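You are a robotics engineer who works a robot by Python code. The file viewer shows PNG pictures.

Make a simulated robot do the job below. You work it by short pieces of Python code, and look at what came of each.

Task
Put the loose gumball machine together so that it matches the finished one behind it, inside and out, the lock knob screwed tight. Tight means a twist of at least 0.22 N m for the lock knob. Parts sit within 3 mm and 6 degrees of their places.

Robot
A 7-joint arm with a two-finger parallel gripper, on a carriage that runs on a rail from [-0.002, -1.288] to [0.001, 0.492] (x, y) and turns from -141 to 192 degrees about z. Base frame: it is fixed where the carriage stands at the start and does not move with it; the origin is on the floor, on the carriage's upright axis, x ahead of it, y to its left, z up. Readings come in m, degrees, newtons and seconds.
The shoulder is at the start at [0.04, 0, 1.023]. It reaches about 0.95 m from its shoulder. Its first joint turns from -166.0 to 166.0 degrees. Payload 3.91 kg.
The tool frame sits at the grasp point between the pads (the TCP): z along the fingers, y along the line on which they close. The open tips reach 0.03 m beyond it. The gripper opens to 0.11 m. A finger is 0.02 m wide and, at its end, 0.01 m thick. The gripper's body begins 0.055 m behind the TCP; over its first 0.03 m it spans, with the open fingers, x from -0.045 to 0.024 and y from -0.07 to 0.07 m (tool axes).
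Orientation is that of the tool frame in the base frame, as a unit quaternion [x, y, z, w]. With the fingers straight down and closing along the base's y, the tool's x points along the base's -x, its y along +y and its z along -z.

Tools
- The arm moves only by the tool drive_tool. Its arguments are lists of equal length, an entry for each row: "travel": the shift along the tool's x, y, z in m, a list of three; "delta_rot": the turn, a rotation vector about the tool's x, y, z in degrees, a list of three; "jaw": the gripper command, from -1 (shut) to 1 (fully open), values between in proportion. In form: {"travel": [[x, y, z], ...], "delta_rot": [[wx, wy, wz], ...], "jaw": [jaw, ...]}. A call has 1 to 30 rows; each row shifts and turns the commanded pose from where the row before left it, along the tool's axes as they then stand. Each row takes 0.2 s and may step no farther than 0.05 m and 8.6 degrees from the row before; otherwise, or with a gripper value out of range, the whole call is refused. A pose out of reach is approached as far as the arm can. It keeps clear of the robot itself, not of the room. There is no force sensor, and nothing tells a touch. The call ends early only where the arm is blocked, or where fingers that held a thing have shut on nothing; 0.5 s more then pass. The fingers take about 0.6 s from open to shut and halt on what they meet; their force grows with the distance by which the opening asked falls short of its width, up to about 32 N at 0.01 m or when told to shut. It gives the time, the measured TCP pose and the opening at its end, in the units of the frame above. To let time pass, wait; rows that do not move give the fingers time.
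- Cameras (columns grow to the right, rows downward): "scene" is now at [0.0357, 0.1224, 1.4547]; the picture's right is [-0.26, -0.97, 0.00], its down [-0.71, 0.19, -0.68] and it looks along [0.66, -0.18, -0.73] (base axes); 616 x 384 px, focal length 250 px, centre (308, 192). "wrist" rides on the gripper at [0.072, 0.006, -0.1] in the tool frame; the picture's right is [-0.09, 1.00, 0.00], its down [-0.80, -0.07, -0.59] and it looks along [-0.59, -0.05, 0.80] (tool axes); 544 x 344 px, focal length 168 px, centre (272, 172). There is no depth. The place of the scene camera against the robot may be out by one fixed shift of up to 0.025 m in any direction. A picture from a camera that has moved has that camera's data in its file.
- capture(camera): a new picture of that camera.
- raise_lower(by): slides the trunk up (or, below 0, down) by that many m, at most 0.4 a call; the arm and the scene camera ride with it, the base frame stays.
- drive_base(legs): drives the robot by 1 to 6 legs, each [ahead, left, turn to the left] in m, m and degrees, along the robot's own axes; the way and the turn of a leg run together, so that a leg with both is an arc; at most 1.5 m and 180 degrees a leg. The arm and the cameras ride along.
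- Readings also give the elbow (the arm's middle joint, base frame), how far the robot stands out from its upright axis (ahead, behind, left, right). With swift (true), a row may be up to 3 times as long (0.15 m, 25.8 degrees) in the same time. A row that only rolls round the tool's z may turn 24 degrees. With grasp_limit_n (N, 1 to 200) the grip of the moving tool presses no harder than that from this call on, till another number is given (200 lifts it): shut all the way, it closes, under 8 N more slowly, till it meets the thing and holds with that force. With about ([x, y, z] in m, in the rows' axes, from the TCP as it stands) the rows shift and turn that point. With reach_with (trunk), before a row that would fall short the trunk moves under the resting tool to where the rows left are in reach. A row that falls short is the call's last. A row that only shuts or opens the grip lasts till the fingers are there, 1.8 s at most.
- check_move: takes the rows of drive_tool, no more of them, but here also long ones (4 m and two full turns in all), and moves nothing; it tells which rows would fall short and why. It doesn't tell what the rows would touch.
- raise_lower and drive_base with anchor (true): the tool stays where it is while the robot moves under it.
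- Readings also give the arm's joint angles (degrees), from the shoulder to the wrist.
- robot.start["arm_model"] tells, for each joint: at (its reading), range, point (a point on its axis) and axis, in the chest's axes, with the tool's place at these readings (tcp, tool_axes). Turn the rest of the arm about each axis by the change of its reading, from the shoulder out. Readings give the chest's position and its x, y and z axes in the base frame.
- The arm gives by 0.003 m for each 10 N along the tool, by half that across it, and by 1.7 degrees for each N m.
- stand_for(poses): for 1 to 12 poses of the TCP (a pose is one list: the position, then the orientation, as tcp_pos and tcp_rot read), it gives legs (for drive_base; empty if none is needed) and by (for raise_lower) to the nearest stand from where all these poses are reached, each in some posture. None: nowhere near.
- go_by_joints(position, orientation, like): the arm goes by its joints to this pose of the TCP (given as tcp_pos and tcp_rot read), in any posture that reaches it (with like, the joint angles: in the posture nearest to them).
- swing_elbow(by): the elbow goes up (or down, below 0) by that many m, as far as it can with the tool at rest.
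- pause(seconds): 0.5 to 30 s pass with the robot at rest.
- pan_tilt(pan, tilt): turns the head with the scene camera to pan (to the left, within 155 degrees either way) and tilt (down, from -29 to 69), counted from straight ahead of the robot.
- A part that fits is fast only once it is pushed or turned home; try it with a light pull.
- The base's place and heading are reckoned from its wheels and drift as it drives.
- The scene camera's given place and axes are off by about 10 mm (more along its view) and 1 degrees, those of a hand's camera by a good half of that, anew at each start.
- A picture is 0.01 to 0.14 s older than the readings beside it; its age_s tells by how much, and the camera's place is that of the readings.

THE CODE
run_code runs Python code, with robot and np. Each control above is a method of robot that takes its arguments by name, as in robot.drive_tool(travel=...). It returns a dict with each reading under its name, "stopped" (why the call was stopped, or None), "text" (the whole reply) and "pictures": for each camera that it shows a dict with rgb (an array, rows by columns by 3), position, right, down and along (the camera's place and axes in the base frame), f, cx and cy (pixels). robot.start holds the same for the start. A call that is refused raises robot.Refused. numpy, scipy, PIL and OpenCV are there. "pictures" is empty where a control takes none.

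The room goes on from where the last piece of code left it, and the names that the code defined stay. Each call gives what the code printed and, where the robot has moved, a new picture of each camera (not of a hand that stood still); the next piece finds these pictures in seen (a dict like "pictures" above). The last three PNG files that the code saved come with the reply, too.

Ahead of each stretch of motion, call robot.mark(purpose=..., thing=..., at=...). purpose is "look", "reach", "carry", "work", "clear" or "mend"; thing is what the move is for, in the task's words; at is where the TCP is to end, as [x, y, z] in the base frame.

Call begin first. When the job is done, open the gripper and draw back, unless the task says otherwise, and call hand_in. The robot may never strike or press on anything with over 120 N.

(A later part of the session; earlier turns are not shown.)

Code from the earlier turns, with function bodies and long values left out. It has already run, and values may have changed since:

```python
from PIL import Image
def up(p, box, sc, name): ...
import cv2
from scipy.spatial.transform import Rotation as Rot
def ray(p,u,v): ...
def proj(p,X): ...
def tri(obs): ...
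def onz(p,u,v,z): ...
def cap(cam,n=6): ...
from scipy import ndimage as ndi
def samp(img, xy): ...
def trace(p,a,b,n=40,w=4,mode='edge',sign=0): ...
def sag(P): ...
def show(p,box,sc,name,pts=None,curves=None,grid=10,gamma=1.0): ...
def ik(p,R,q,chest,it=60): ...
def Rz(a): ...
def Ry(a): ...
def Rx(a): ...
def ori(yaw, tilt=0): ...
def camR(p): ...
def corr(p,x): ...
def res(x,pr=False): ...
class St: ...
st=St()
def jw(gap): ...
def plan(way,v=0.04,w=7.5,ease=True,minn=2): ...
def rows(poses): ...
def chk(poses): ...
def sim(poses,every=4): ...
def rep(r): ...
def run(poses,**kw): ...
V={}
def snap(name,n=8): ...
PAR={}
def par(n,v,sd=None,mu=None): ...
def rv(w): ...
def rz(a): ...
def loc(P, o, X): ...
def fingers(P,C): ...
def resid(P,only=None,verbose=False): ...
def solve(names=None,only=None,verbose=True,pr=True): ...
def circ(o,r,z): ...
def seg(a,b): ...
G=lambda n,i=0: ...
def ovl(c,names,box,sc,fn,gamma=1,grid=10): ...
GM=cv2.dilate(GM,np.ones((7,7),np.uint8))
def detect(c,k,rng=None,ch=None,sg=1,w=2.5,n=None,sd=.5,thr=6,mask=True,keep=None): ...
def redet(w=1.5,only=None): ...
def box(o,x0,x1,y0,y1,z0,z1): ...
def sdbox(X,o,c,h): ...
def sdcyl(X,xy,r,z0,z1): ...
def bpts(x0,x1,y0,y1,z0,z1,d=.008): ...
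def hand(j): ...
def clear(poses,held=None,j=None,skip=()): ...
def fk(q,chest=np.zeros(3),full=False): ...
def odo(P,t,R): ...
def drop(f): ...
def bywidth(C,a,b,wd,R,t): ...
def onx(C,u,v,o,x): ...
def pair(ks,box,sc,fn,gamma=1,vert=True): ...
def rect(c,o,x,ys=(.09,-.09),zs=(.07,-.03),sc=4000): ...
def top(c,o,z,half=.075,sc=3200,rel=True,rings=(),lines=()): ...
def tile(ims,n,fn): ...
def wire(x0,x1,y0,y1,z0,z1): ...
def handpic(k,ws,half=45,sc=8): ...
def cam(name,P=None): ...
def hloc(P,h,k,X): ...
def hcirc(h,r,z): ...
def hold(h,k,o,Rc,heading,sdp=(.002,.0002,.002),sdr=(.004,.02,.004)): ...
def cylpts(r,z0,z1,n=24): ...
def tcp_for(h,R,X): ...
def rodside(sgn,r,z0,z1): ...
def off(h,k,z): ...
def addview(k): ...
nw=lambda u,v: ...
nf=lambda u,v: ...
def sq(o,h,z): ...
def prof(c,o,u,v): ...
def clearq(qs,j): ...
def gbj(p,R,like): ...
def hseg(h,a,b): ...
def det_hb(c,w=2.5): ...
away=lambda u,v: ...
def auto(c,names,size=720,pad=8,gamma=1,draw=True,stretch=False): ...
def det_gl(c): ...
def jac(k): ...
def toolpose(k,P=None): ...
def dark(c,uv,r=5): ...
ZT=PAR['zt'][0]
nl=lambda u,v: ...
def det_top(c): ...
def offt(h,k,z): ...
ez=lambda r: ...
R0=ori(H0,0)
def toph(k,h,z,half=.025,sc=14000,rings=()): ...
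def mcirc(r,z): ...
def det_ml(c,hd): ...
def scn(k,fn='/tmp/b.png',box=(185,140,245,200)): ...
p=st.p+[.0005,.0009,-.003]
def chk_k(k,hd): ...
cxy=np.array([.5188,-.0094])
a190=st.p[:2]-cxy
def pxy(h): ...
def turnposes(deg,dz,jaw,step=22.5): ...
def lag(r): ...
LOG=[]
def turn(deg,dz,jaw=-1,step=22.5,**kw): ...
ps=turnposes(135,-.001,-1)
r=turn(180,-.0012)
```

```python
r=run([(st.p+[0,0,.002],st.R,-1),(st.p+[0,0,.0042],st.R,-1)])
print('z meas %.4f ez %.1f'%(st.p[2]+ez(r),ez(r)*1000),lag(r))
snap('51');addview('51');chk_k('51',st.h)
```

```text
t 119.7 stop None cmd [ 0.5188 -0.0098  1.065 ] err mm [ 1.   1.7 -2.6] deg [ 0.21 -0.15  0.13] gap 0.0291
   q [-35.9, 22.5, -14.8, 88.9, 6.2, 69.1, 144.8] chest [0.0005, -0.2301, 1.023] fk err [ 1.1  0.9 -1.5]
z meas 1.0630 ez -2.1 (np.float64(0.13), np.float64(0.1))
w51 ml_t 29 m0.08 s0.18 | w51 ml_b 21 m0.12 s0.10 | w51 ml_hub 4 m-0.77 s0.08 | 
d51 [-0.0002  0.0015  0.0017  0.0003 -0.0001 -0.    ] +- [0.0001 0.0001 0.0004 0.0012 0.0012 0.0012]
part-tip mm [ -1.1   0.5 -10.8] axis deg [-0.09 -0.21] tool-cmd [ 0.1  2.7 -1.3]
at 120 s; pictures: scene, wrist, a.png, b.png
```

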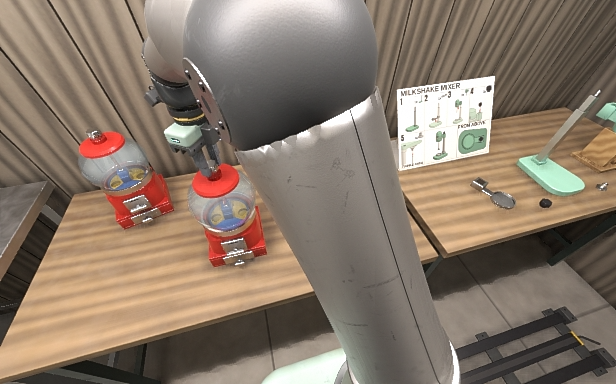

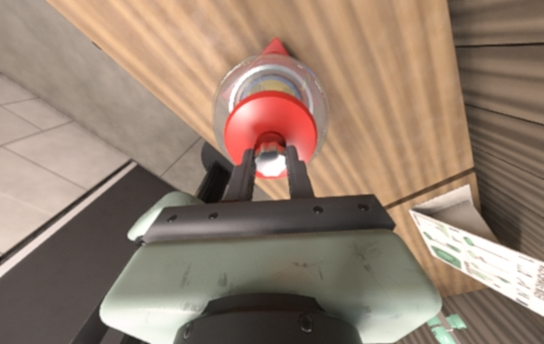

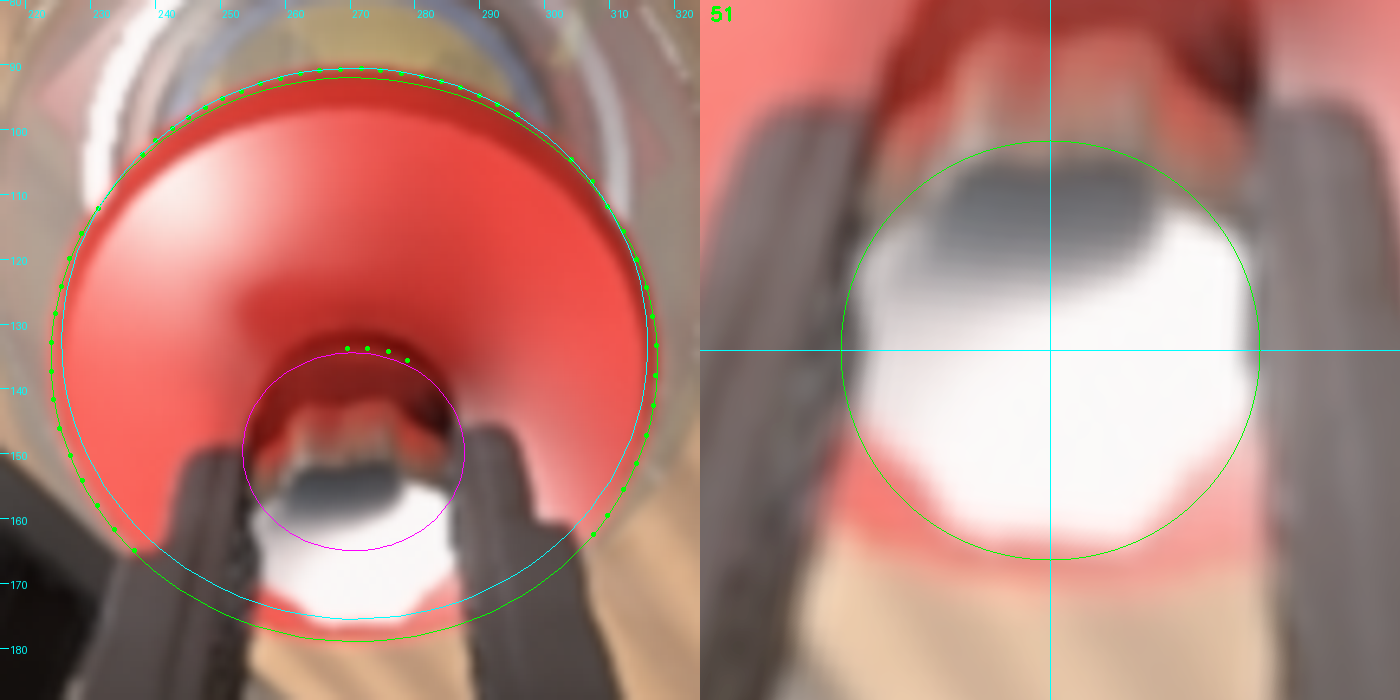

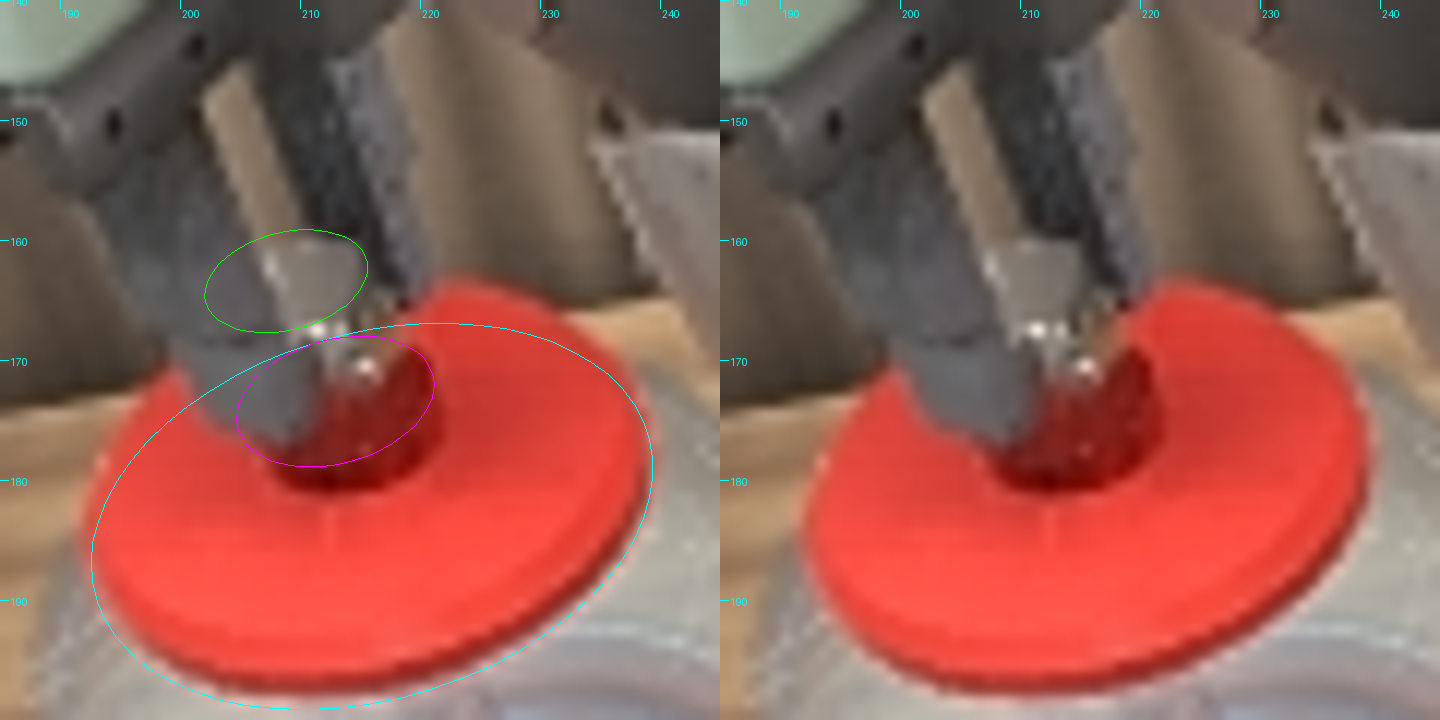

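```python
JO=jw(.043)
def back(deg,z):
    ps=[(st.p.copy(),st.R.copy(),JO)]+turnposes(-deg,z-st.p[2],JO)
    r=run(ps);st.h+=deg;print('   free: ez %.1f'%(ez(r)*1000),lag(r));return r
r=back(315,1.063)
snap('52');addview('52');chk_k('52',st.h)
```

```text
t 123.6 stop None cmd [ 0.5185 -0.0097  1.063 ] err mm [ 1.1  1.1 -0.5] deg [-0.12  0.1   0.21] gap 0.0433
   q [5.7, 27.4, 42.7, 88.6, -19.3, 71.7, -150.4] chest [0.0001, -0.2304, 1.0231] fk err [ 1.4  0.4 -0.4]
   free: ez -0.4 (np.float64(0.21), np.float64(0.25))
w52 ml_t 27 m-0.09 s0.26 | w52 ml_b 21 m0.09 s0.07 | 
d52 [ 0.0011  0.0007  0.      0.0001 -0.0001 -0.    ] +- [0.0001 0.0001 0.0004 0.0012 0.0012 0.0012]
part-tip mm [ -1.   -1.2 -11.8] axis deg [0.26 0.12] tool-cmd [ 0.6  1.1 -0.3]
at 124 s; pictures: scene, wrist, a.png, b.png
```

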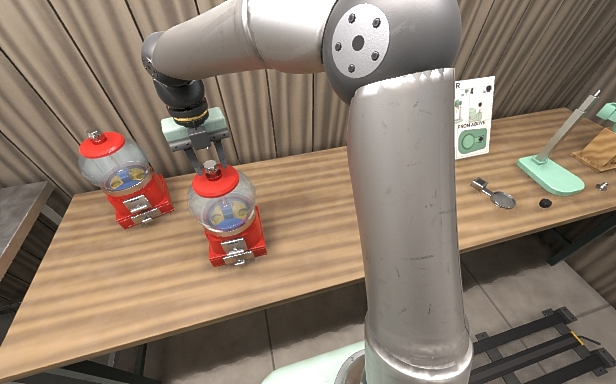

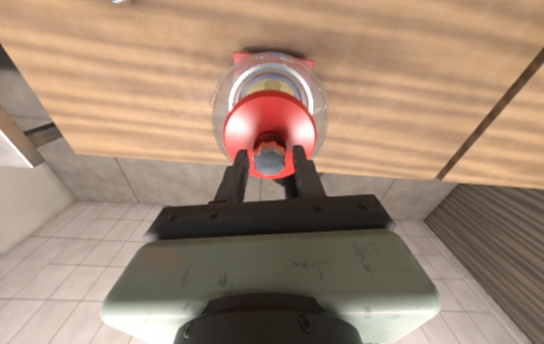

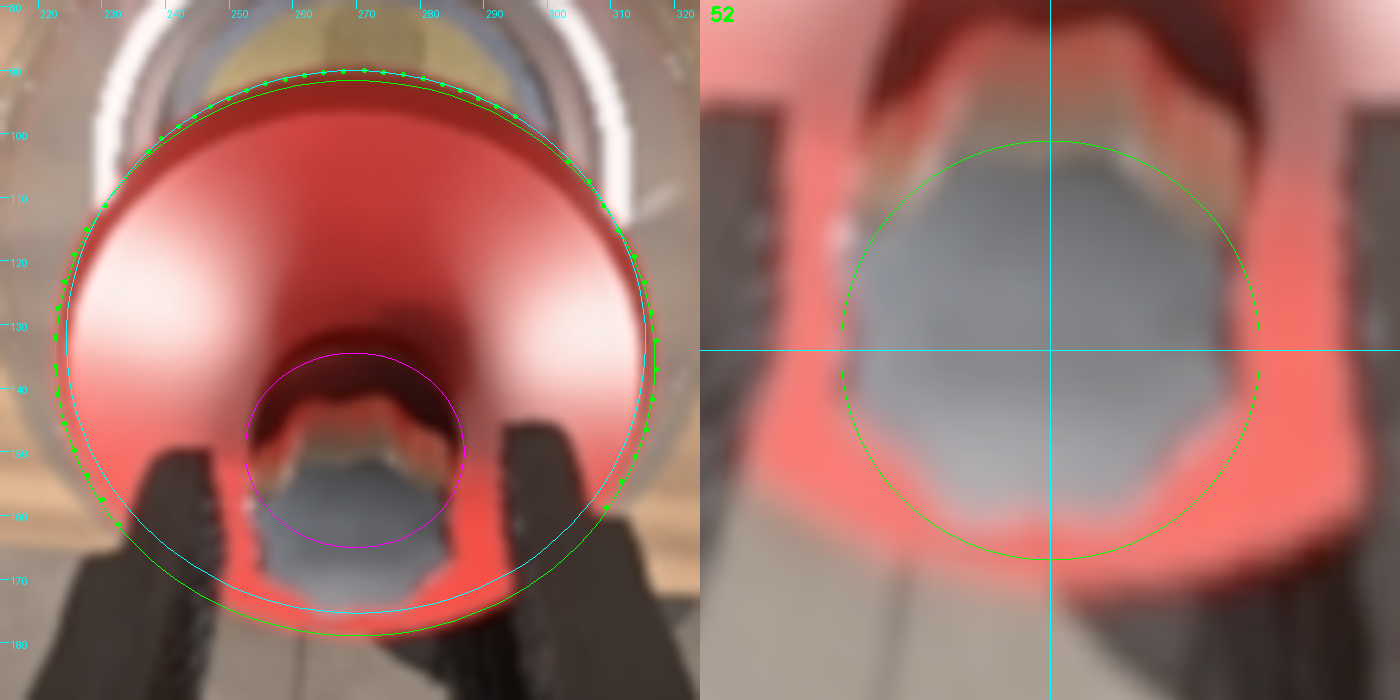

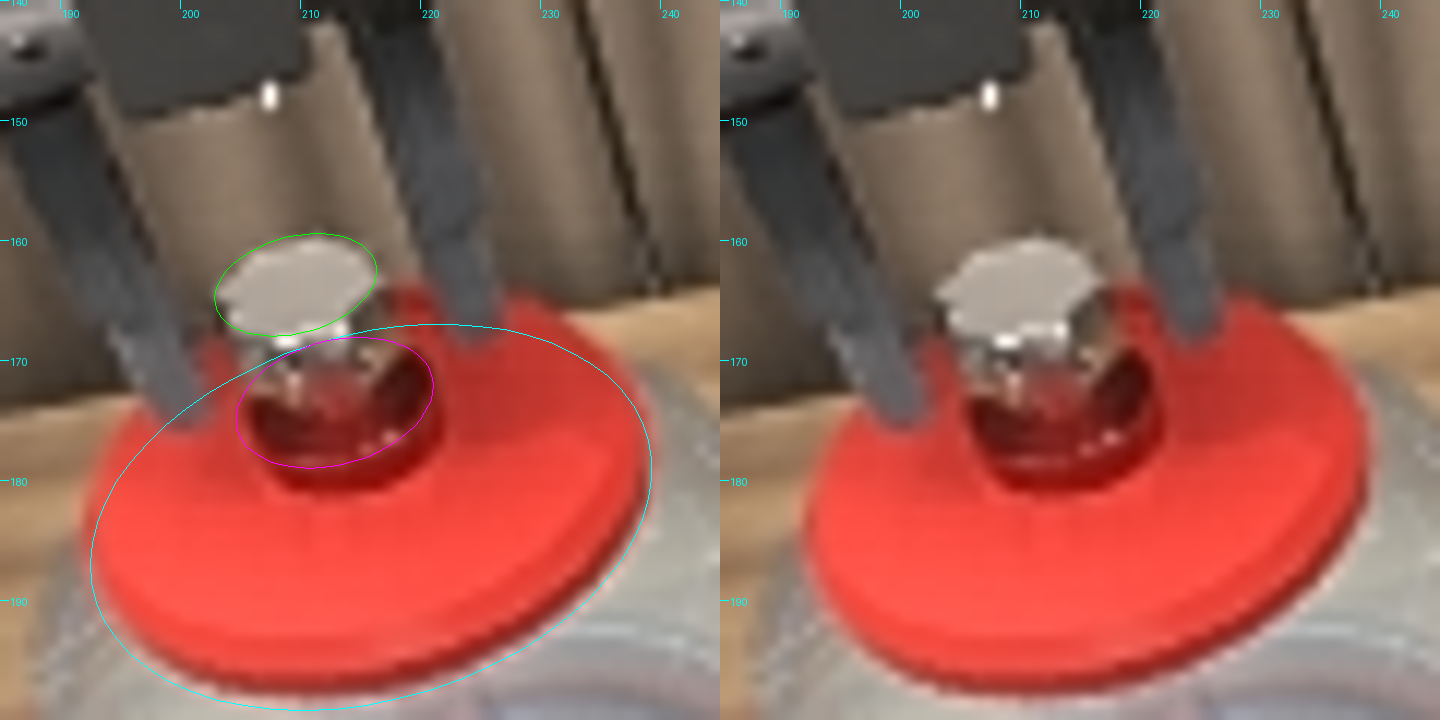

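```python
cxy=cxy+[0,.0006]
def stroke(deg,dz,**kw):
    ps=[(st.p.copy(),st.R.copy(),-1)]+turnposes(deg,dz,-1)
    r=run(ps,**kw);st.h-=deg
    LOG.append((st.h,st.p[2],ez(r),lag(r),r['finger_gap']));print('   h',st.h,'z meas %.4f ez %.1f'%(st.p[2]+ez(r),ez(r)*1000),'lag',lag(r));return r
r=stroke(315,-.0013)
snap('53');addview('53');chk_k('53',st.h)
```

```text
t 128.3 stop None cmd [ 0.5188 -0.0092  1.0617] err mm [-0.1  0.4 -0.3] deg [ 0.05 -0.1  -0.23] gap 0.0291
   q [-36.8, 22.9, -16.0, 88.9, 6.7, 69.2, 144.6] chest [0.0001, -0.2304, 1.0231] fk err [ 0.7  0.2 -0.8]
   h -125.0 z meas 1.0611 ez -0.6 lag (np.float64(-0.23), np.float64(-0.09))
w53 ml_t 26 m0.09 s0.22 | w53 ml_b 20 m0.15 s0.09 | w53 ml_hub 4 m-0.87 s0.14 | 
d53 [-0.0002  0.0019  0.0021  0.0003 -0.0001 -0.    ] +- [0.0001 0.0001 0.0004 0.0012 0.0012 0.0012]
part-tip mm [ -1.3   0.3 -11.9] axis deg [ 0.09 -0.08] tool-cmd [0.1 2.  0.9]
at 128 s; pictures: scene, wrist, a.png, b.png
```

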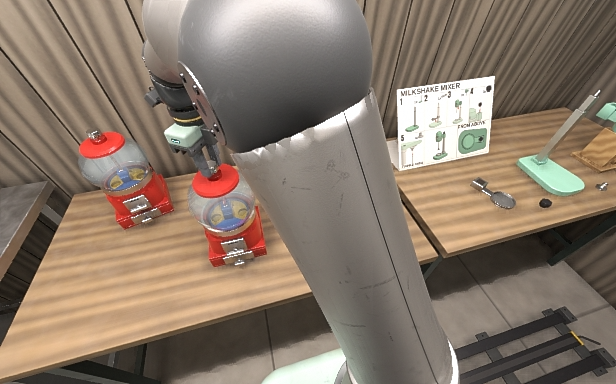

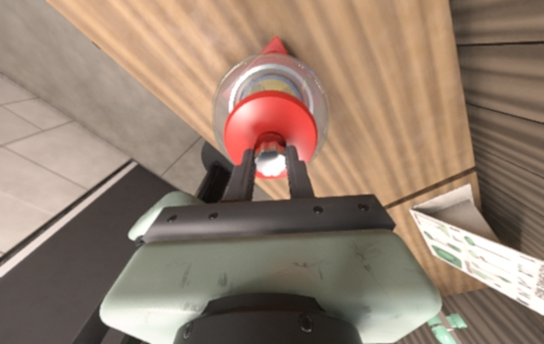

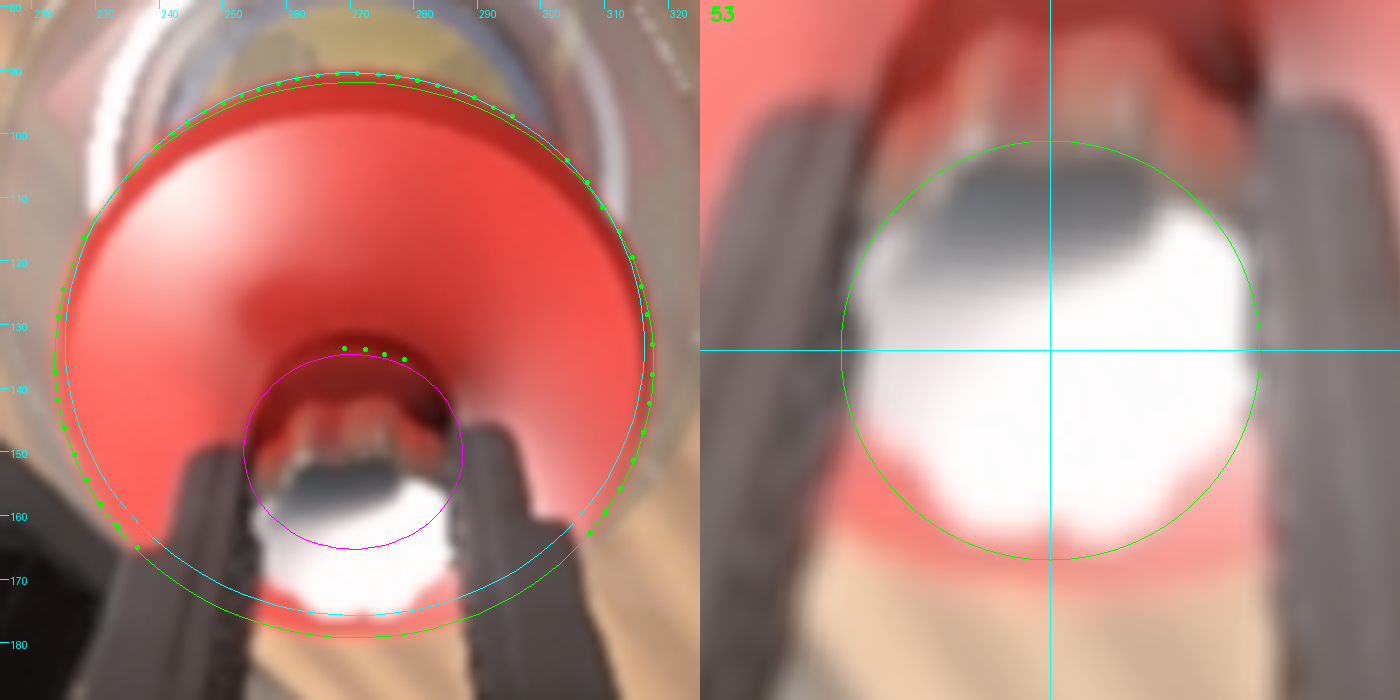

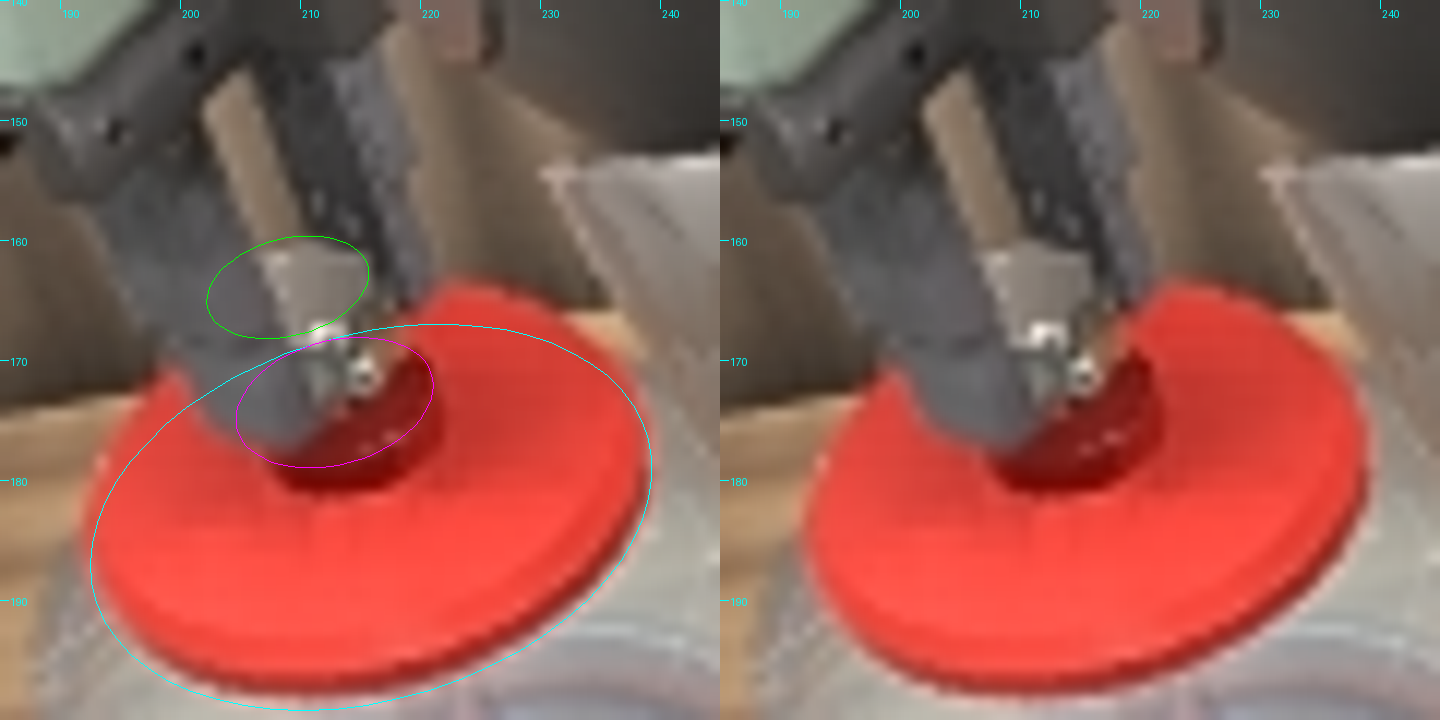

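```python
r=back(315,st.p[2])
snap('54',4);addview('54')
r=stroke(315,-.0013)
snap('55');addview('55');chk_k('54',190);a=np.array(Image.open('/tmp/a.png'));chk_k('55',st.h)
tile([a,np.array(Image.open('/tmp/a.png'))],1,'/tmp/a.png');scn('54')
```

```text
t 132.2 stop None cmd [ 0.5185 -0.0091  1.0617] err mm [ 0.4  0.7 -0.3] deg [-0.23 -0.02  0.1 ] gap 0.0432
   q [5.2, 27.3, 42.0, 88.6, -19.0, 71.5, -150.4] chest [0.0002, -0.2304, 1.0231] fk err [1.9 0.2 0.2]
   free: ez -0.0 (np.float64(0.1), np.float64(0.03))
t 137.1 stop None cmd [ 0.5188 -0.0092  1.0604] err mm [1.2 1.7 0.4] deg [-0.1  -0.05 -0.08] gap 0.0294
   q [-37.2, 23.2, -16.4, 88.6, 6.8, 69.4, 144.6] chest [-0.0001, -0.2304, 1.0231] fk err [ 1.   1.5 -0.1]
   h -125.0 z meas 1.0605 ez 0.1 lag (np.float64(-0.08), np.float64(-0.06))
w54 ml_t 27 m-0.10 s0.31 | w54 ml_b 21 m0.11 s0.06 | 
d54 [ 0.0003  0.0007 -0.      0.0001  0.0001 -0.    ] +- [0.0001 0.0001 0.0004 0.0012 0.0012 0.0012]
part-tip mm [ -0.5  -0.4 -12.9] axis deg [0.28 0.18] tool-cmd [ 1.2  1.3 -0. ]
w55 ml_t 29 m0.08 s0.23 | w55 ml_b 19 m0.13 s0.07 | w55 ml_hub 3 m-1.05 s0.04 | 
d55 [ 0.0008  0.0016  0.0019  0.0003 -0.0002 -0.    ] +- [0.0001 0.0001 0.0004 0.0012 0.0012 0.0012]
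part-tip mm [ -0.9   0.8 -12.9] axis deg [0.37 0.18] tool-cmd [0.6 2.6 1.2]
at 137 s; pictures: scene, wrist, a.png, b.png
```

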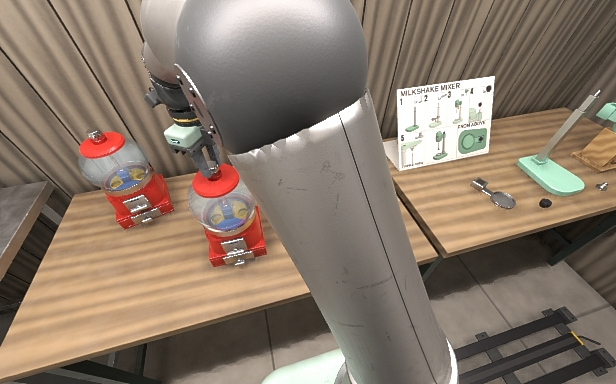

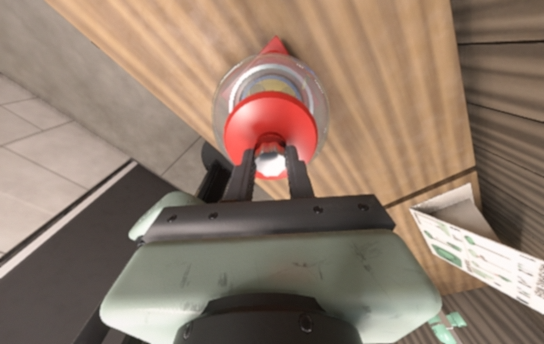

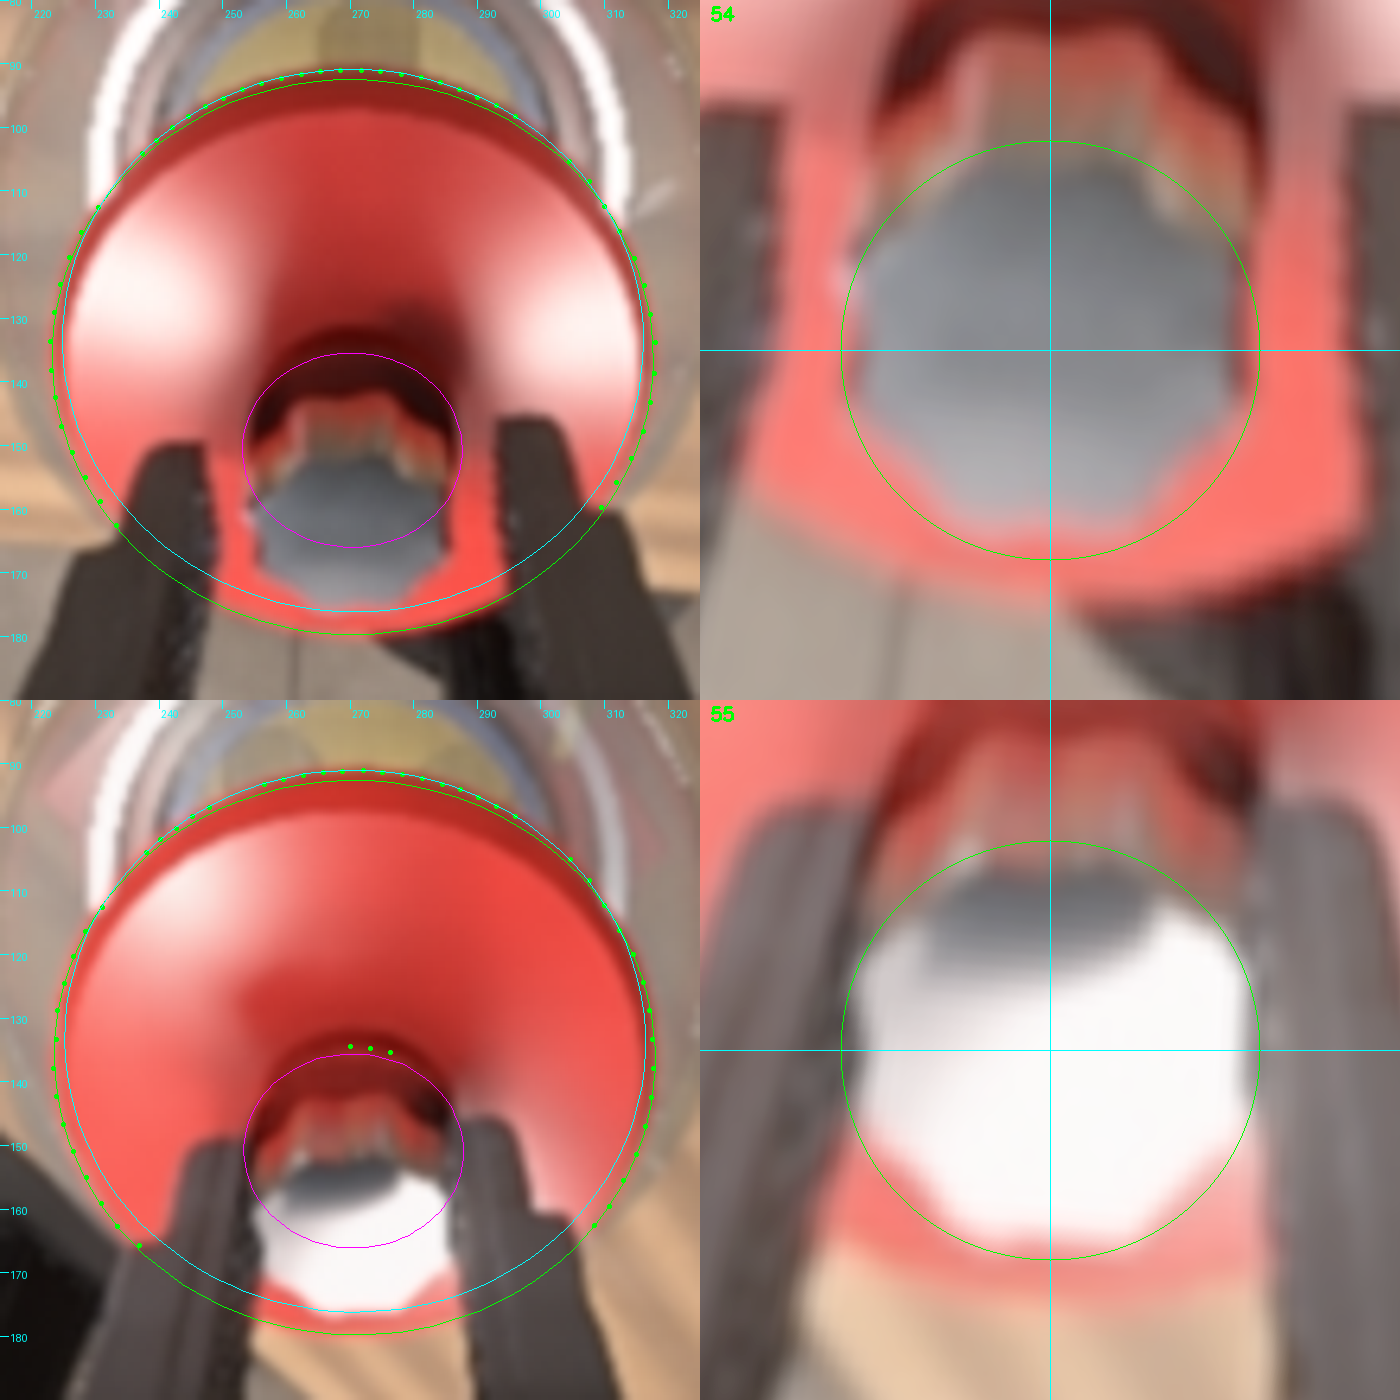

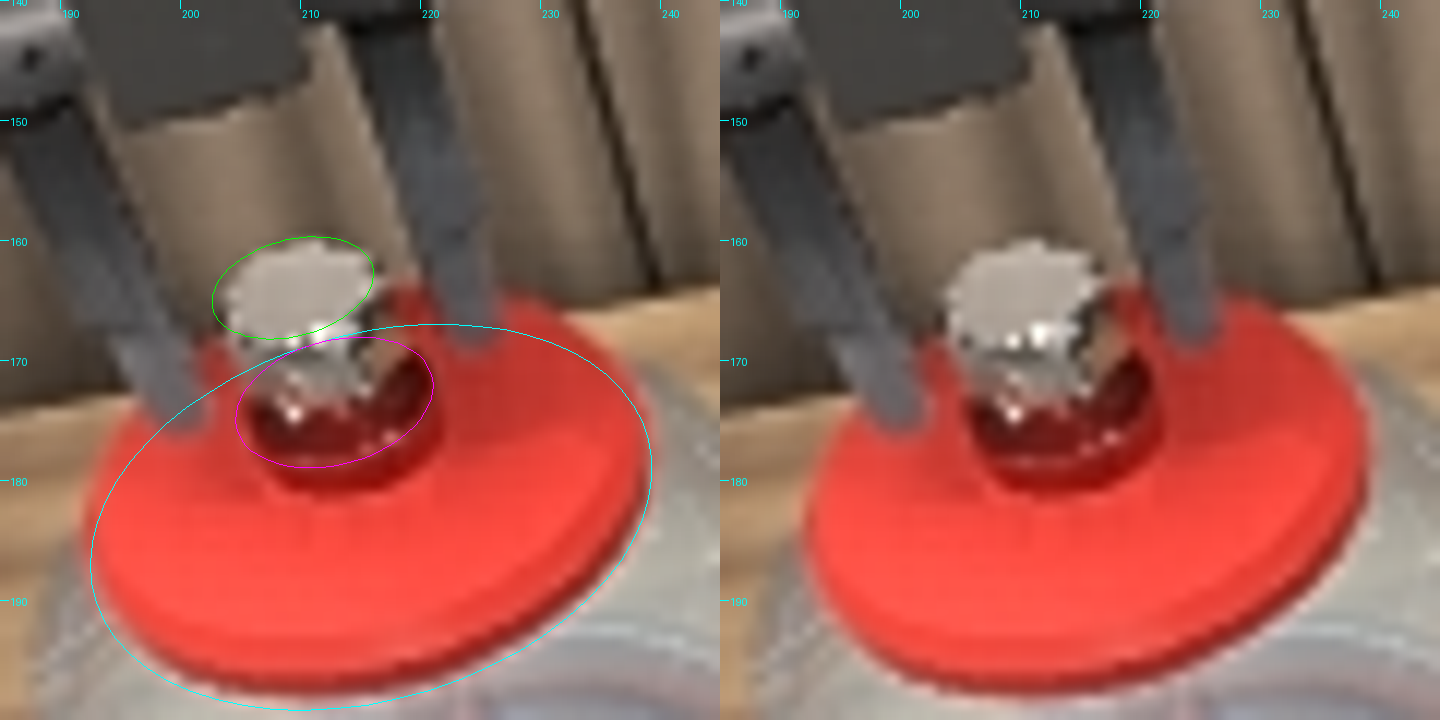

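```python
r=back(315,st.p[2]+.0003)
snap('56',4);addview('56')
r=stroke(315,-.0011)
snap('57');addview('57');chk_k('56',190);a=np.array(Image.open('/tmp/a.png'));chk_k('57',st.h)
tile([a,np.array(Image.open('/tmp/a.png'))],1,'/tmp/a.png');scn('56')
print(PAR['tab'],PAR['tabs'],GM.shape)
def relpose(k1,k2,dbg=False):
    """true pose of hand in k2 against k1, less the commanded change; from wrist pictures"""
    C=cam('w'+k1);t,R=toolpose(k1)
    dR=V[k2]['R']@V[k1]['R'].T;dp=V[k2]['p']-V[k1]['p']
    g=lambda k:np.log(cv2.GaussianBlur(V[k]['w']['rgb'].astype(np.float32).mean(2),(0,0),1.0)+10)
    hp=lambda a:a-cv2.GaussianBlur(a,(0,0),4)
    A,B=hp(g(k1)),hp(g(k2));Hh,Ww=A.shape
    vv,uu=np.mgrid[0:Hh,0:Ww];D=C['along']+((uu+.5-C['cx'])/C['f'])[...,None]*C['right']+((vv+.5-C['cy'])/C['f'])[...,None]*C['down']
    m=(cv2.dilate((GM>0).astype(np.uint8),np.ones((25,25)))==0)&(np.hypot(uu-271,vv-115)>95)&(uu>8)&(uu<Ww-8)&(vv>8)&(vv<Hh-8)&(np.hypot(*np.gradient(A))>.004)
    D=D[m];s=(ZT-C['position'][2])/np.minimum(D[:,2],-1e-3);X=C['position']+D*s[:,None]
    ont=(X[:,0]>.32)&(X[:,0]<.88)&(X[:,1]<.42)&(X[:,1]>-1.7)
    sf=np.minimum(-C['position'][2]/np.minimum(D[:,2],-1e-3),np.where(D[:,0]>0,(.95-C['position'][0])/np.maximum(D[:,0],1e-3),9))
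    X=np.where(ont[:,None],X,C['position']+D*np.minimum(sf,3)[:,None])
    az=np.degrees(np.arctan2(D[:,1],D[:,0]));rob=(~ont)&(np.abs((az-203+180)%360-180)<32)
    X=X[~rob];uv0=proj(C,X);a=ndi.map_coordinates(A,[uv0[:,1]-.5,uv0[:,0]-.5],order=1)
    bad=cv2.dilate((GM>0).astype(np.uint8),np.ones((21,21)))
    def f(x):
        Q=rv(x[3:])@dR;uv=proj(C,(X-t-dp-x[:3])@Q+t)
        return ndi.map_coordinates(B,[uv[:,1]-.5,uv[:,0]-.5],order=1)-a,uv
    x=np.zeros(6)
    for it in range(15):
        e,uv=f(x);ok=(uv[:,0]>6)&(uv[:,0]<Ww-6)&(uv[:,1]>6)&(uv[:,1]<Hh-6);ok[ok]=bad[uv[ok,1].astype(int),uv[ok,0].astype(int)]==0
        J=np.stack([(f(x+d)[0]-f(x-d)[0])/2e-3 for d in np.eye(6)*1e-3],1);w=ok/(1+(e/.01)**2)
        x=x-np.linalg.solve(J.T@(J*w[:,None])+np.diag([1e3]*3+[0]*3),J.T@(w*e)+np.r_[1e3*x[:3],0,0,0])
    print(k1,k2,'n',ok.sum(),'mm',np.round(x[:3]*1000,2),'deg',np.round(np.degrees(x[3:]),3),'rms %.4f'%np.sqrt((w*e*e).sum()/w.sum()));return np.degrees(x[5])
for a_,b_ in[('50','51'),('50','53'),('50','55'),('50','57'),('52','54'),('52','56'),('52','48'),('52','47'),('52','53')]:relpose(a_,b_)
```

```text
t 141.0 stop None cmd [ 0.5185 -0.0091  1.0607] err mm [1.4 1.5 0.3] deg [-0.23 -0.02  0.21] gap 0.0431
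   q [5.0, 27.3, 41.7, 88.7, -18.9, 71.3, -150.7] chest [0.0002, -0.2304, 1.0231] fk err [ 1.9  0.3 -0. ]
   free: ez 0.1 (np.float64(0.21), np.float64(0.27))
t 145.6 stop None cmd [ 0.5188 -0.0092  1.0596] err mm [0.7 0.5 0.3] deg [0.05 0.15 0.03] gap 0.0295
   q [-37.4, 23.3, -16.9, 88.7, 7.2, 69.1, 144.2] chest [-0.0002, -0.2303, 1.0231] fk err [ 2.   0.9 -0.4]
   h -125.0 z meas 1.0595 ez -0.1 lag (np.float64(0.03), np.float64(-0.07))
w56 ml_t 27 m-0.15 s0.31 | w56 ml_b 21 m0.10 s0.08 | 
d56 [ 0.001   0.0007  0.0002  0.0001 -0.     -0.    ] +- [0.0001 0.0001 0.0004 0.0012 0.0012 0.0012]
part-tip mm [ -0.5  -0.3 -13.7] axis deg [0.14 0.21] tool-cmd [1.  1.5 0.2]
w57 ml_t 28 m0.06 s0.20 | w57 ml_b 21 m0.17 s0.10 | w57 ml_hub 6 m-0.82 s0.10 | 
d57 [-0.      0.0016  0.0022  0.0004 -0.0002 -0.    ] +- [0.0001 0.0001 0.0003 0.0012 0.0012 0.0012]
part-tip mm [ -0.7   1.1 -13.9] axis deg [ 0.22 -0.09] tool-cmd [0.7 2.8 1. ]
[ 0.2993 -0.5744 -0.0033] [0.55] (344, 544)
50 51 n 57039 mm [ 0.02 -0.06 -4.28] deg [-0.01   0.022 -0.103] rms 0.0037
50 53 n 56957 mm [-0.31 -0.96 -1.97] deg [-0.118  0.161 -0.212] rms 0.0043
50 55 n 56718 mm [-0.04 -0.61 -1.74] deg [-0.329  0.276 -0.322] rms 0.0049
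50 57 n 56818 mm [ 0.13 -0.39 -1.91] deg [-0.092  0.194 -0.103] rms 0.0048
52 54 n 60610 mm [ 0.14 -0.12 -0.15] deg [ 0.003 -0.08  -0.13 ] rms 0.0029
52 56 n 60610 mm [ 0.25  0.31 -0.11] deg [ 0.015 -0.069 -0.139] rms 0.0033
52 48 n 60256 mm [0.38 1.06 1.94] deg [ 0.33  -0.226 -0.234] rms 0.0035
52 47 n 60545 mm [ 0.76 -0.25 -0.52] deg [ 0.299 -0.063 -0.207] rms 0.0054
52 53 n 5510 mm [-0.42  0.16  0.89] deg [ 0.378 -0.086 -0.265] rms 0.0089
at 146 s; pictures: scene, wrist, a.png, b.png
```

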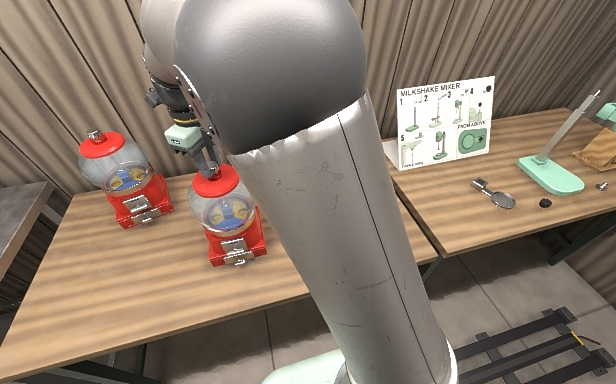

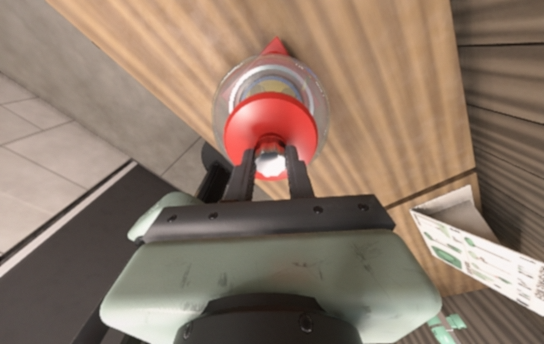

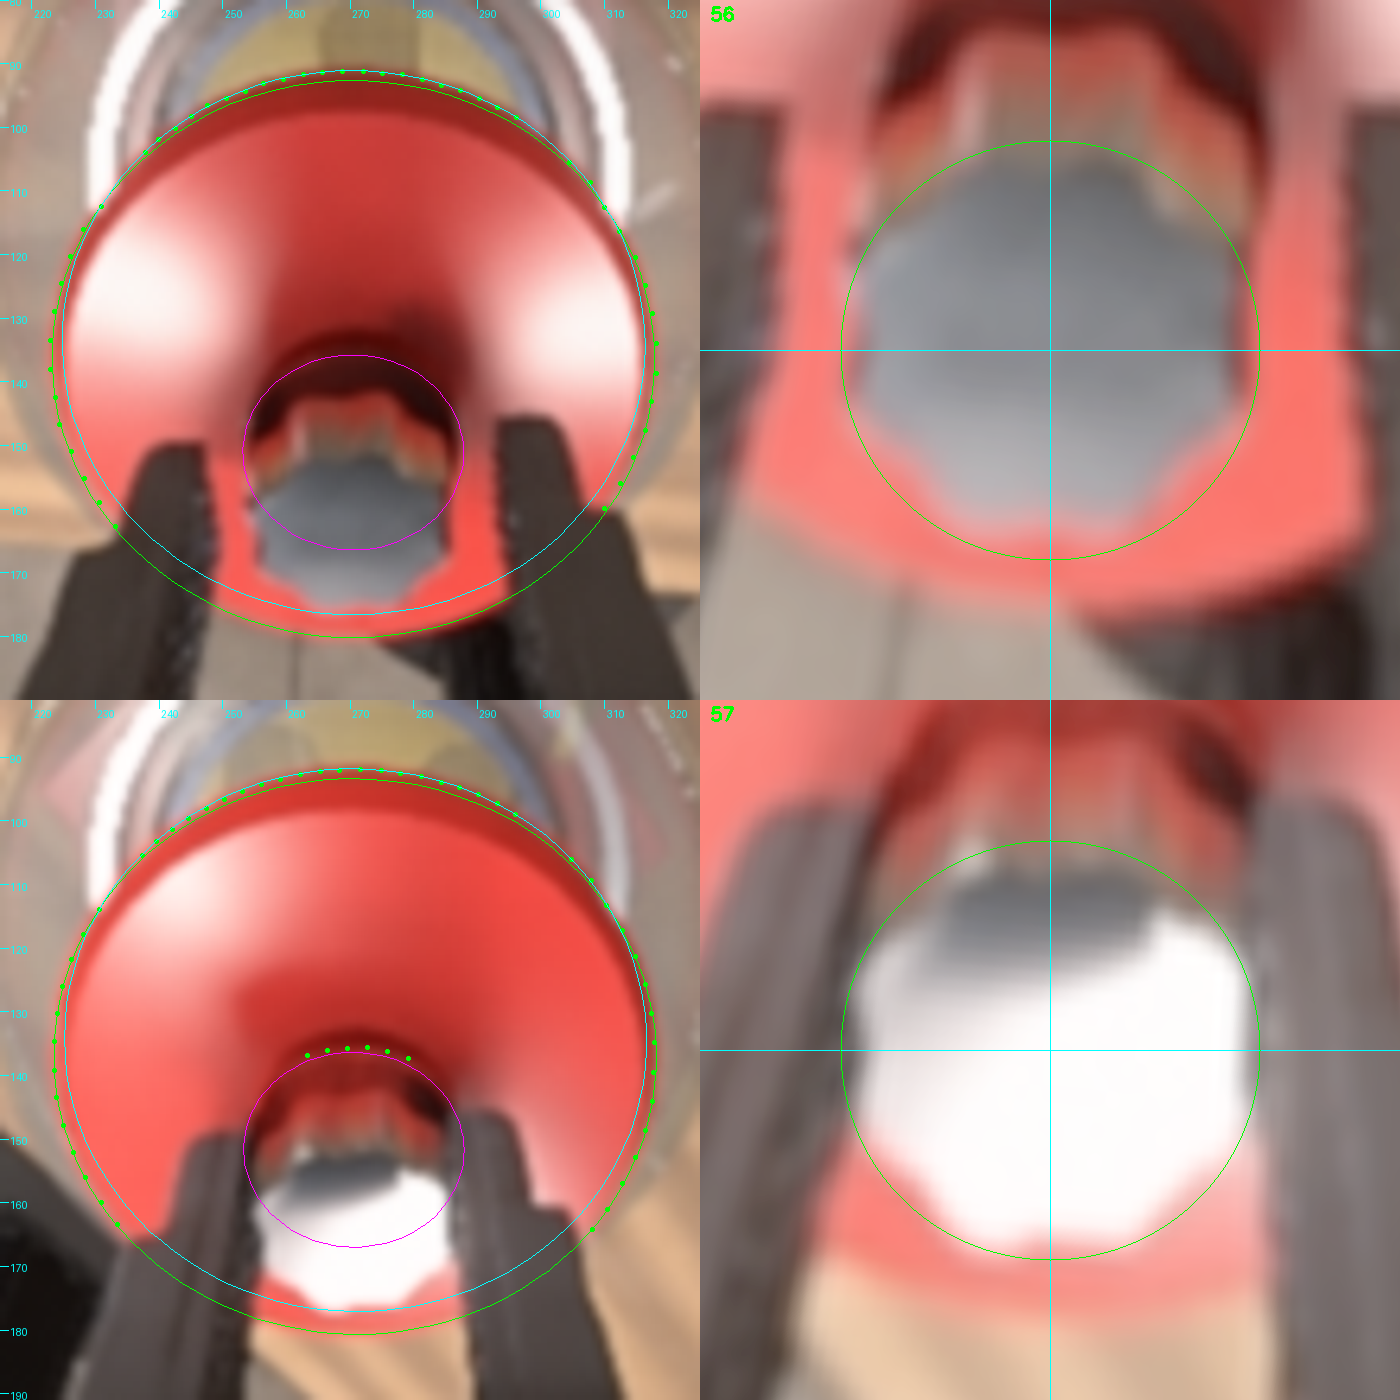

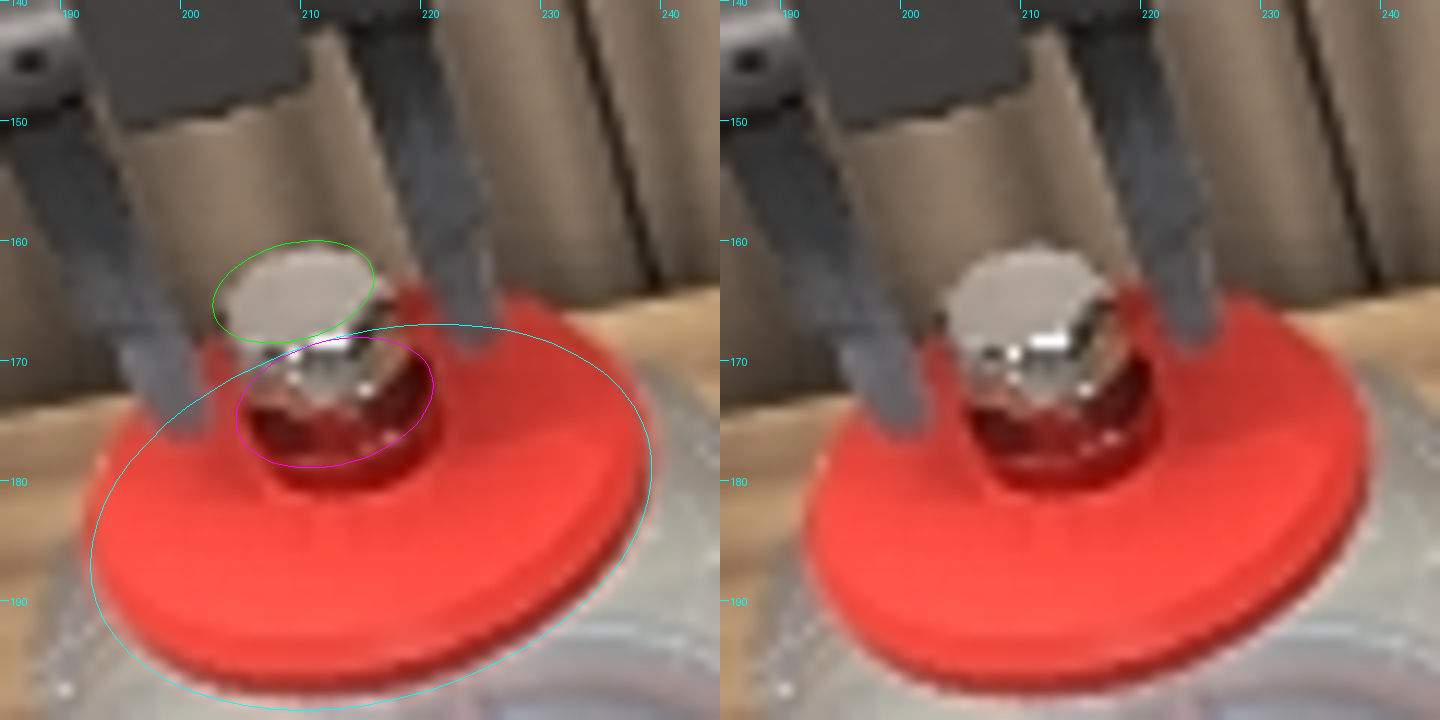

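```python
r=back(315,st.p[2]+.0002)
snap('58',4);addview('58')
def bind(r): return np.mean(lag(r))>.27 or r['finger_gap']>.0302 or r['stopped']
r=stroke(135,-.00047,grasp_limit_n=8)
for dg in (90,90):
    if bind(r):break
    r=turn(dg,-.00125*dg/360)
snap('59');addview('59');chk_k('58',190);a=np.array(Image.open('/tmp/a.png'));chk_k('59',st.h)
tile([a,np.array(Image.open('/tmp/a.png'))],1,'/tmp/a.png');scn('58')
if st.h==-125:relpose('50','59')
```

```text
t 149.5 stop None cmd [ 0.5185 -0.0091  1.0598] err mm [ 1.   0.3 -0.1] deg [-0.11 -0.01  0.44] gap 0.0431
   q [4.8, 27.4, 41.5, 88.7, -18.8, 71.2, -150.8] chest [-0.0, -0.2303, 1.0231] fk err [ 1.8  1.2 -0.3]
   free: ez -0.2 (np.float64(0.44), np.float64(0.36))
t 152.5 stop None cmd [ 0.5188 -0.0084  1.0593] err mm [ 0.6 -0.3 -1.9] deg [-0.06  0.36 -0.08] gap 0.0293
   q [-13.8, 23.3, 14.9, 88.6, -6.2, 69.3, -25.2] chest [-0.0002, -0.2306, 1.0231] fk err [ 1.6 -0.3 -1.1]
   h 55.0 z meas 1.0578 ez -1.5 lag (np.float64(-0.08), np.float64(-0.12))
t 153.8 stop None cmd [ 0.5192 -0.0088  1.059 ] err mm [ 2.5  0.2 -0.2] deg [-0.07  0.14 -0.02] gap 0.0313
   q [-25.7, 22.7, -1.2, 88.7, 0.5, 68.7, 59.4] chest [0.0001, -0.2307, 1.0231] fk err [ 2.5 -0.4 -1. ]
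   h -35.0 z meas 1.0584 ez -0.6 lag (np.float64(-0.02), np.float64(-0.08))
w58 ml_t 27 m-0.16 s0.33 | w58 ml_b 21 m0.15 s0.09 | w58 ml_hub 3 m-1.34 s0.18 | 
d58 [ 0.0006  0.0008  0.0004  0.0001 -0.0001 -0.    ] +- [0.0001 0.0001 0.0004 0.0012 0.0012 0.0012]
part-tip mm [ -0.2   0.1 -14.8] axis deg [0.23 0.11] tool-cmd [ 1.4  1.7 -0.1]
w59 ml_t 27 m0.12 s0.18 | w59 ml_hub 3 m-0.15 s0.05 | 
d59 [-0.0016  0.001   0.0013  0.0001  0.0003 -0.    ] +- [0.0002 0.0002 0.0003 0.0012 0.0012 0.0012]
part-tip mm [ -0.3  -0.8 -15.4] axis deg [0.18 0.09] tool-cmd [0.8 0.7 0.1]
at 154 s; pictures: scene, wrist, a.png, b.png
```

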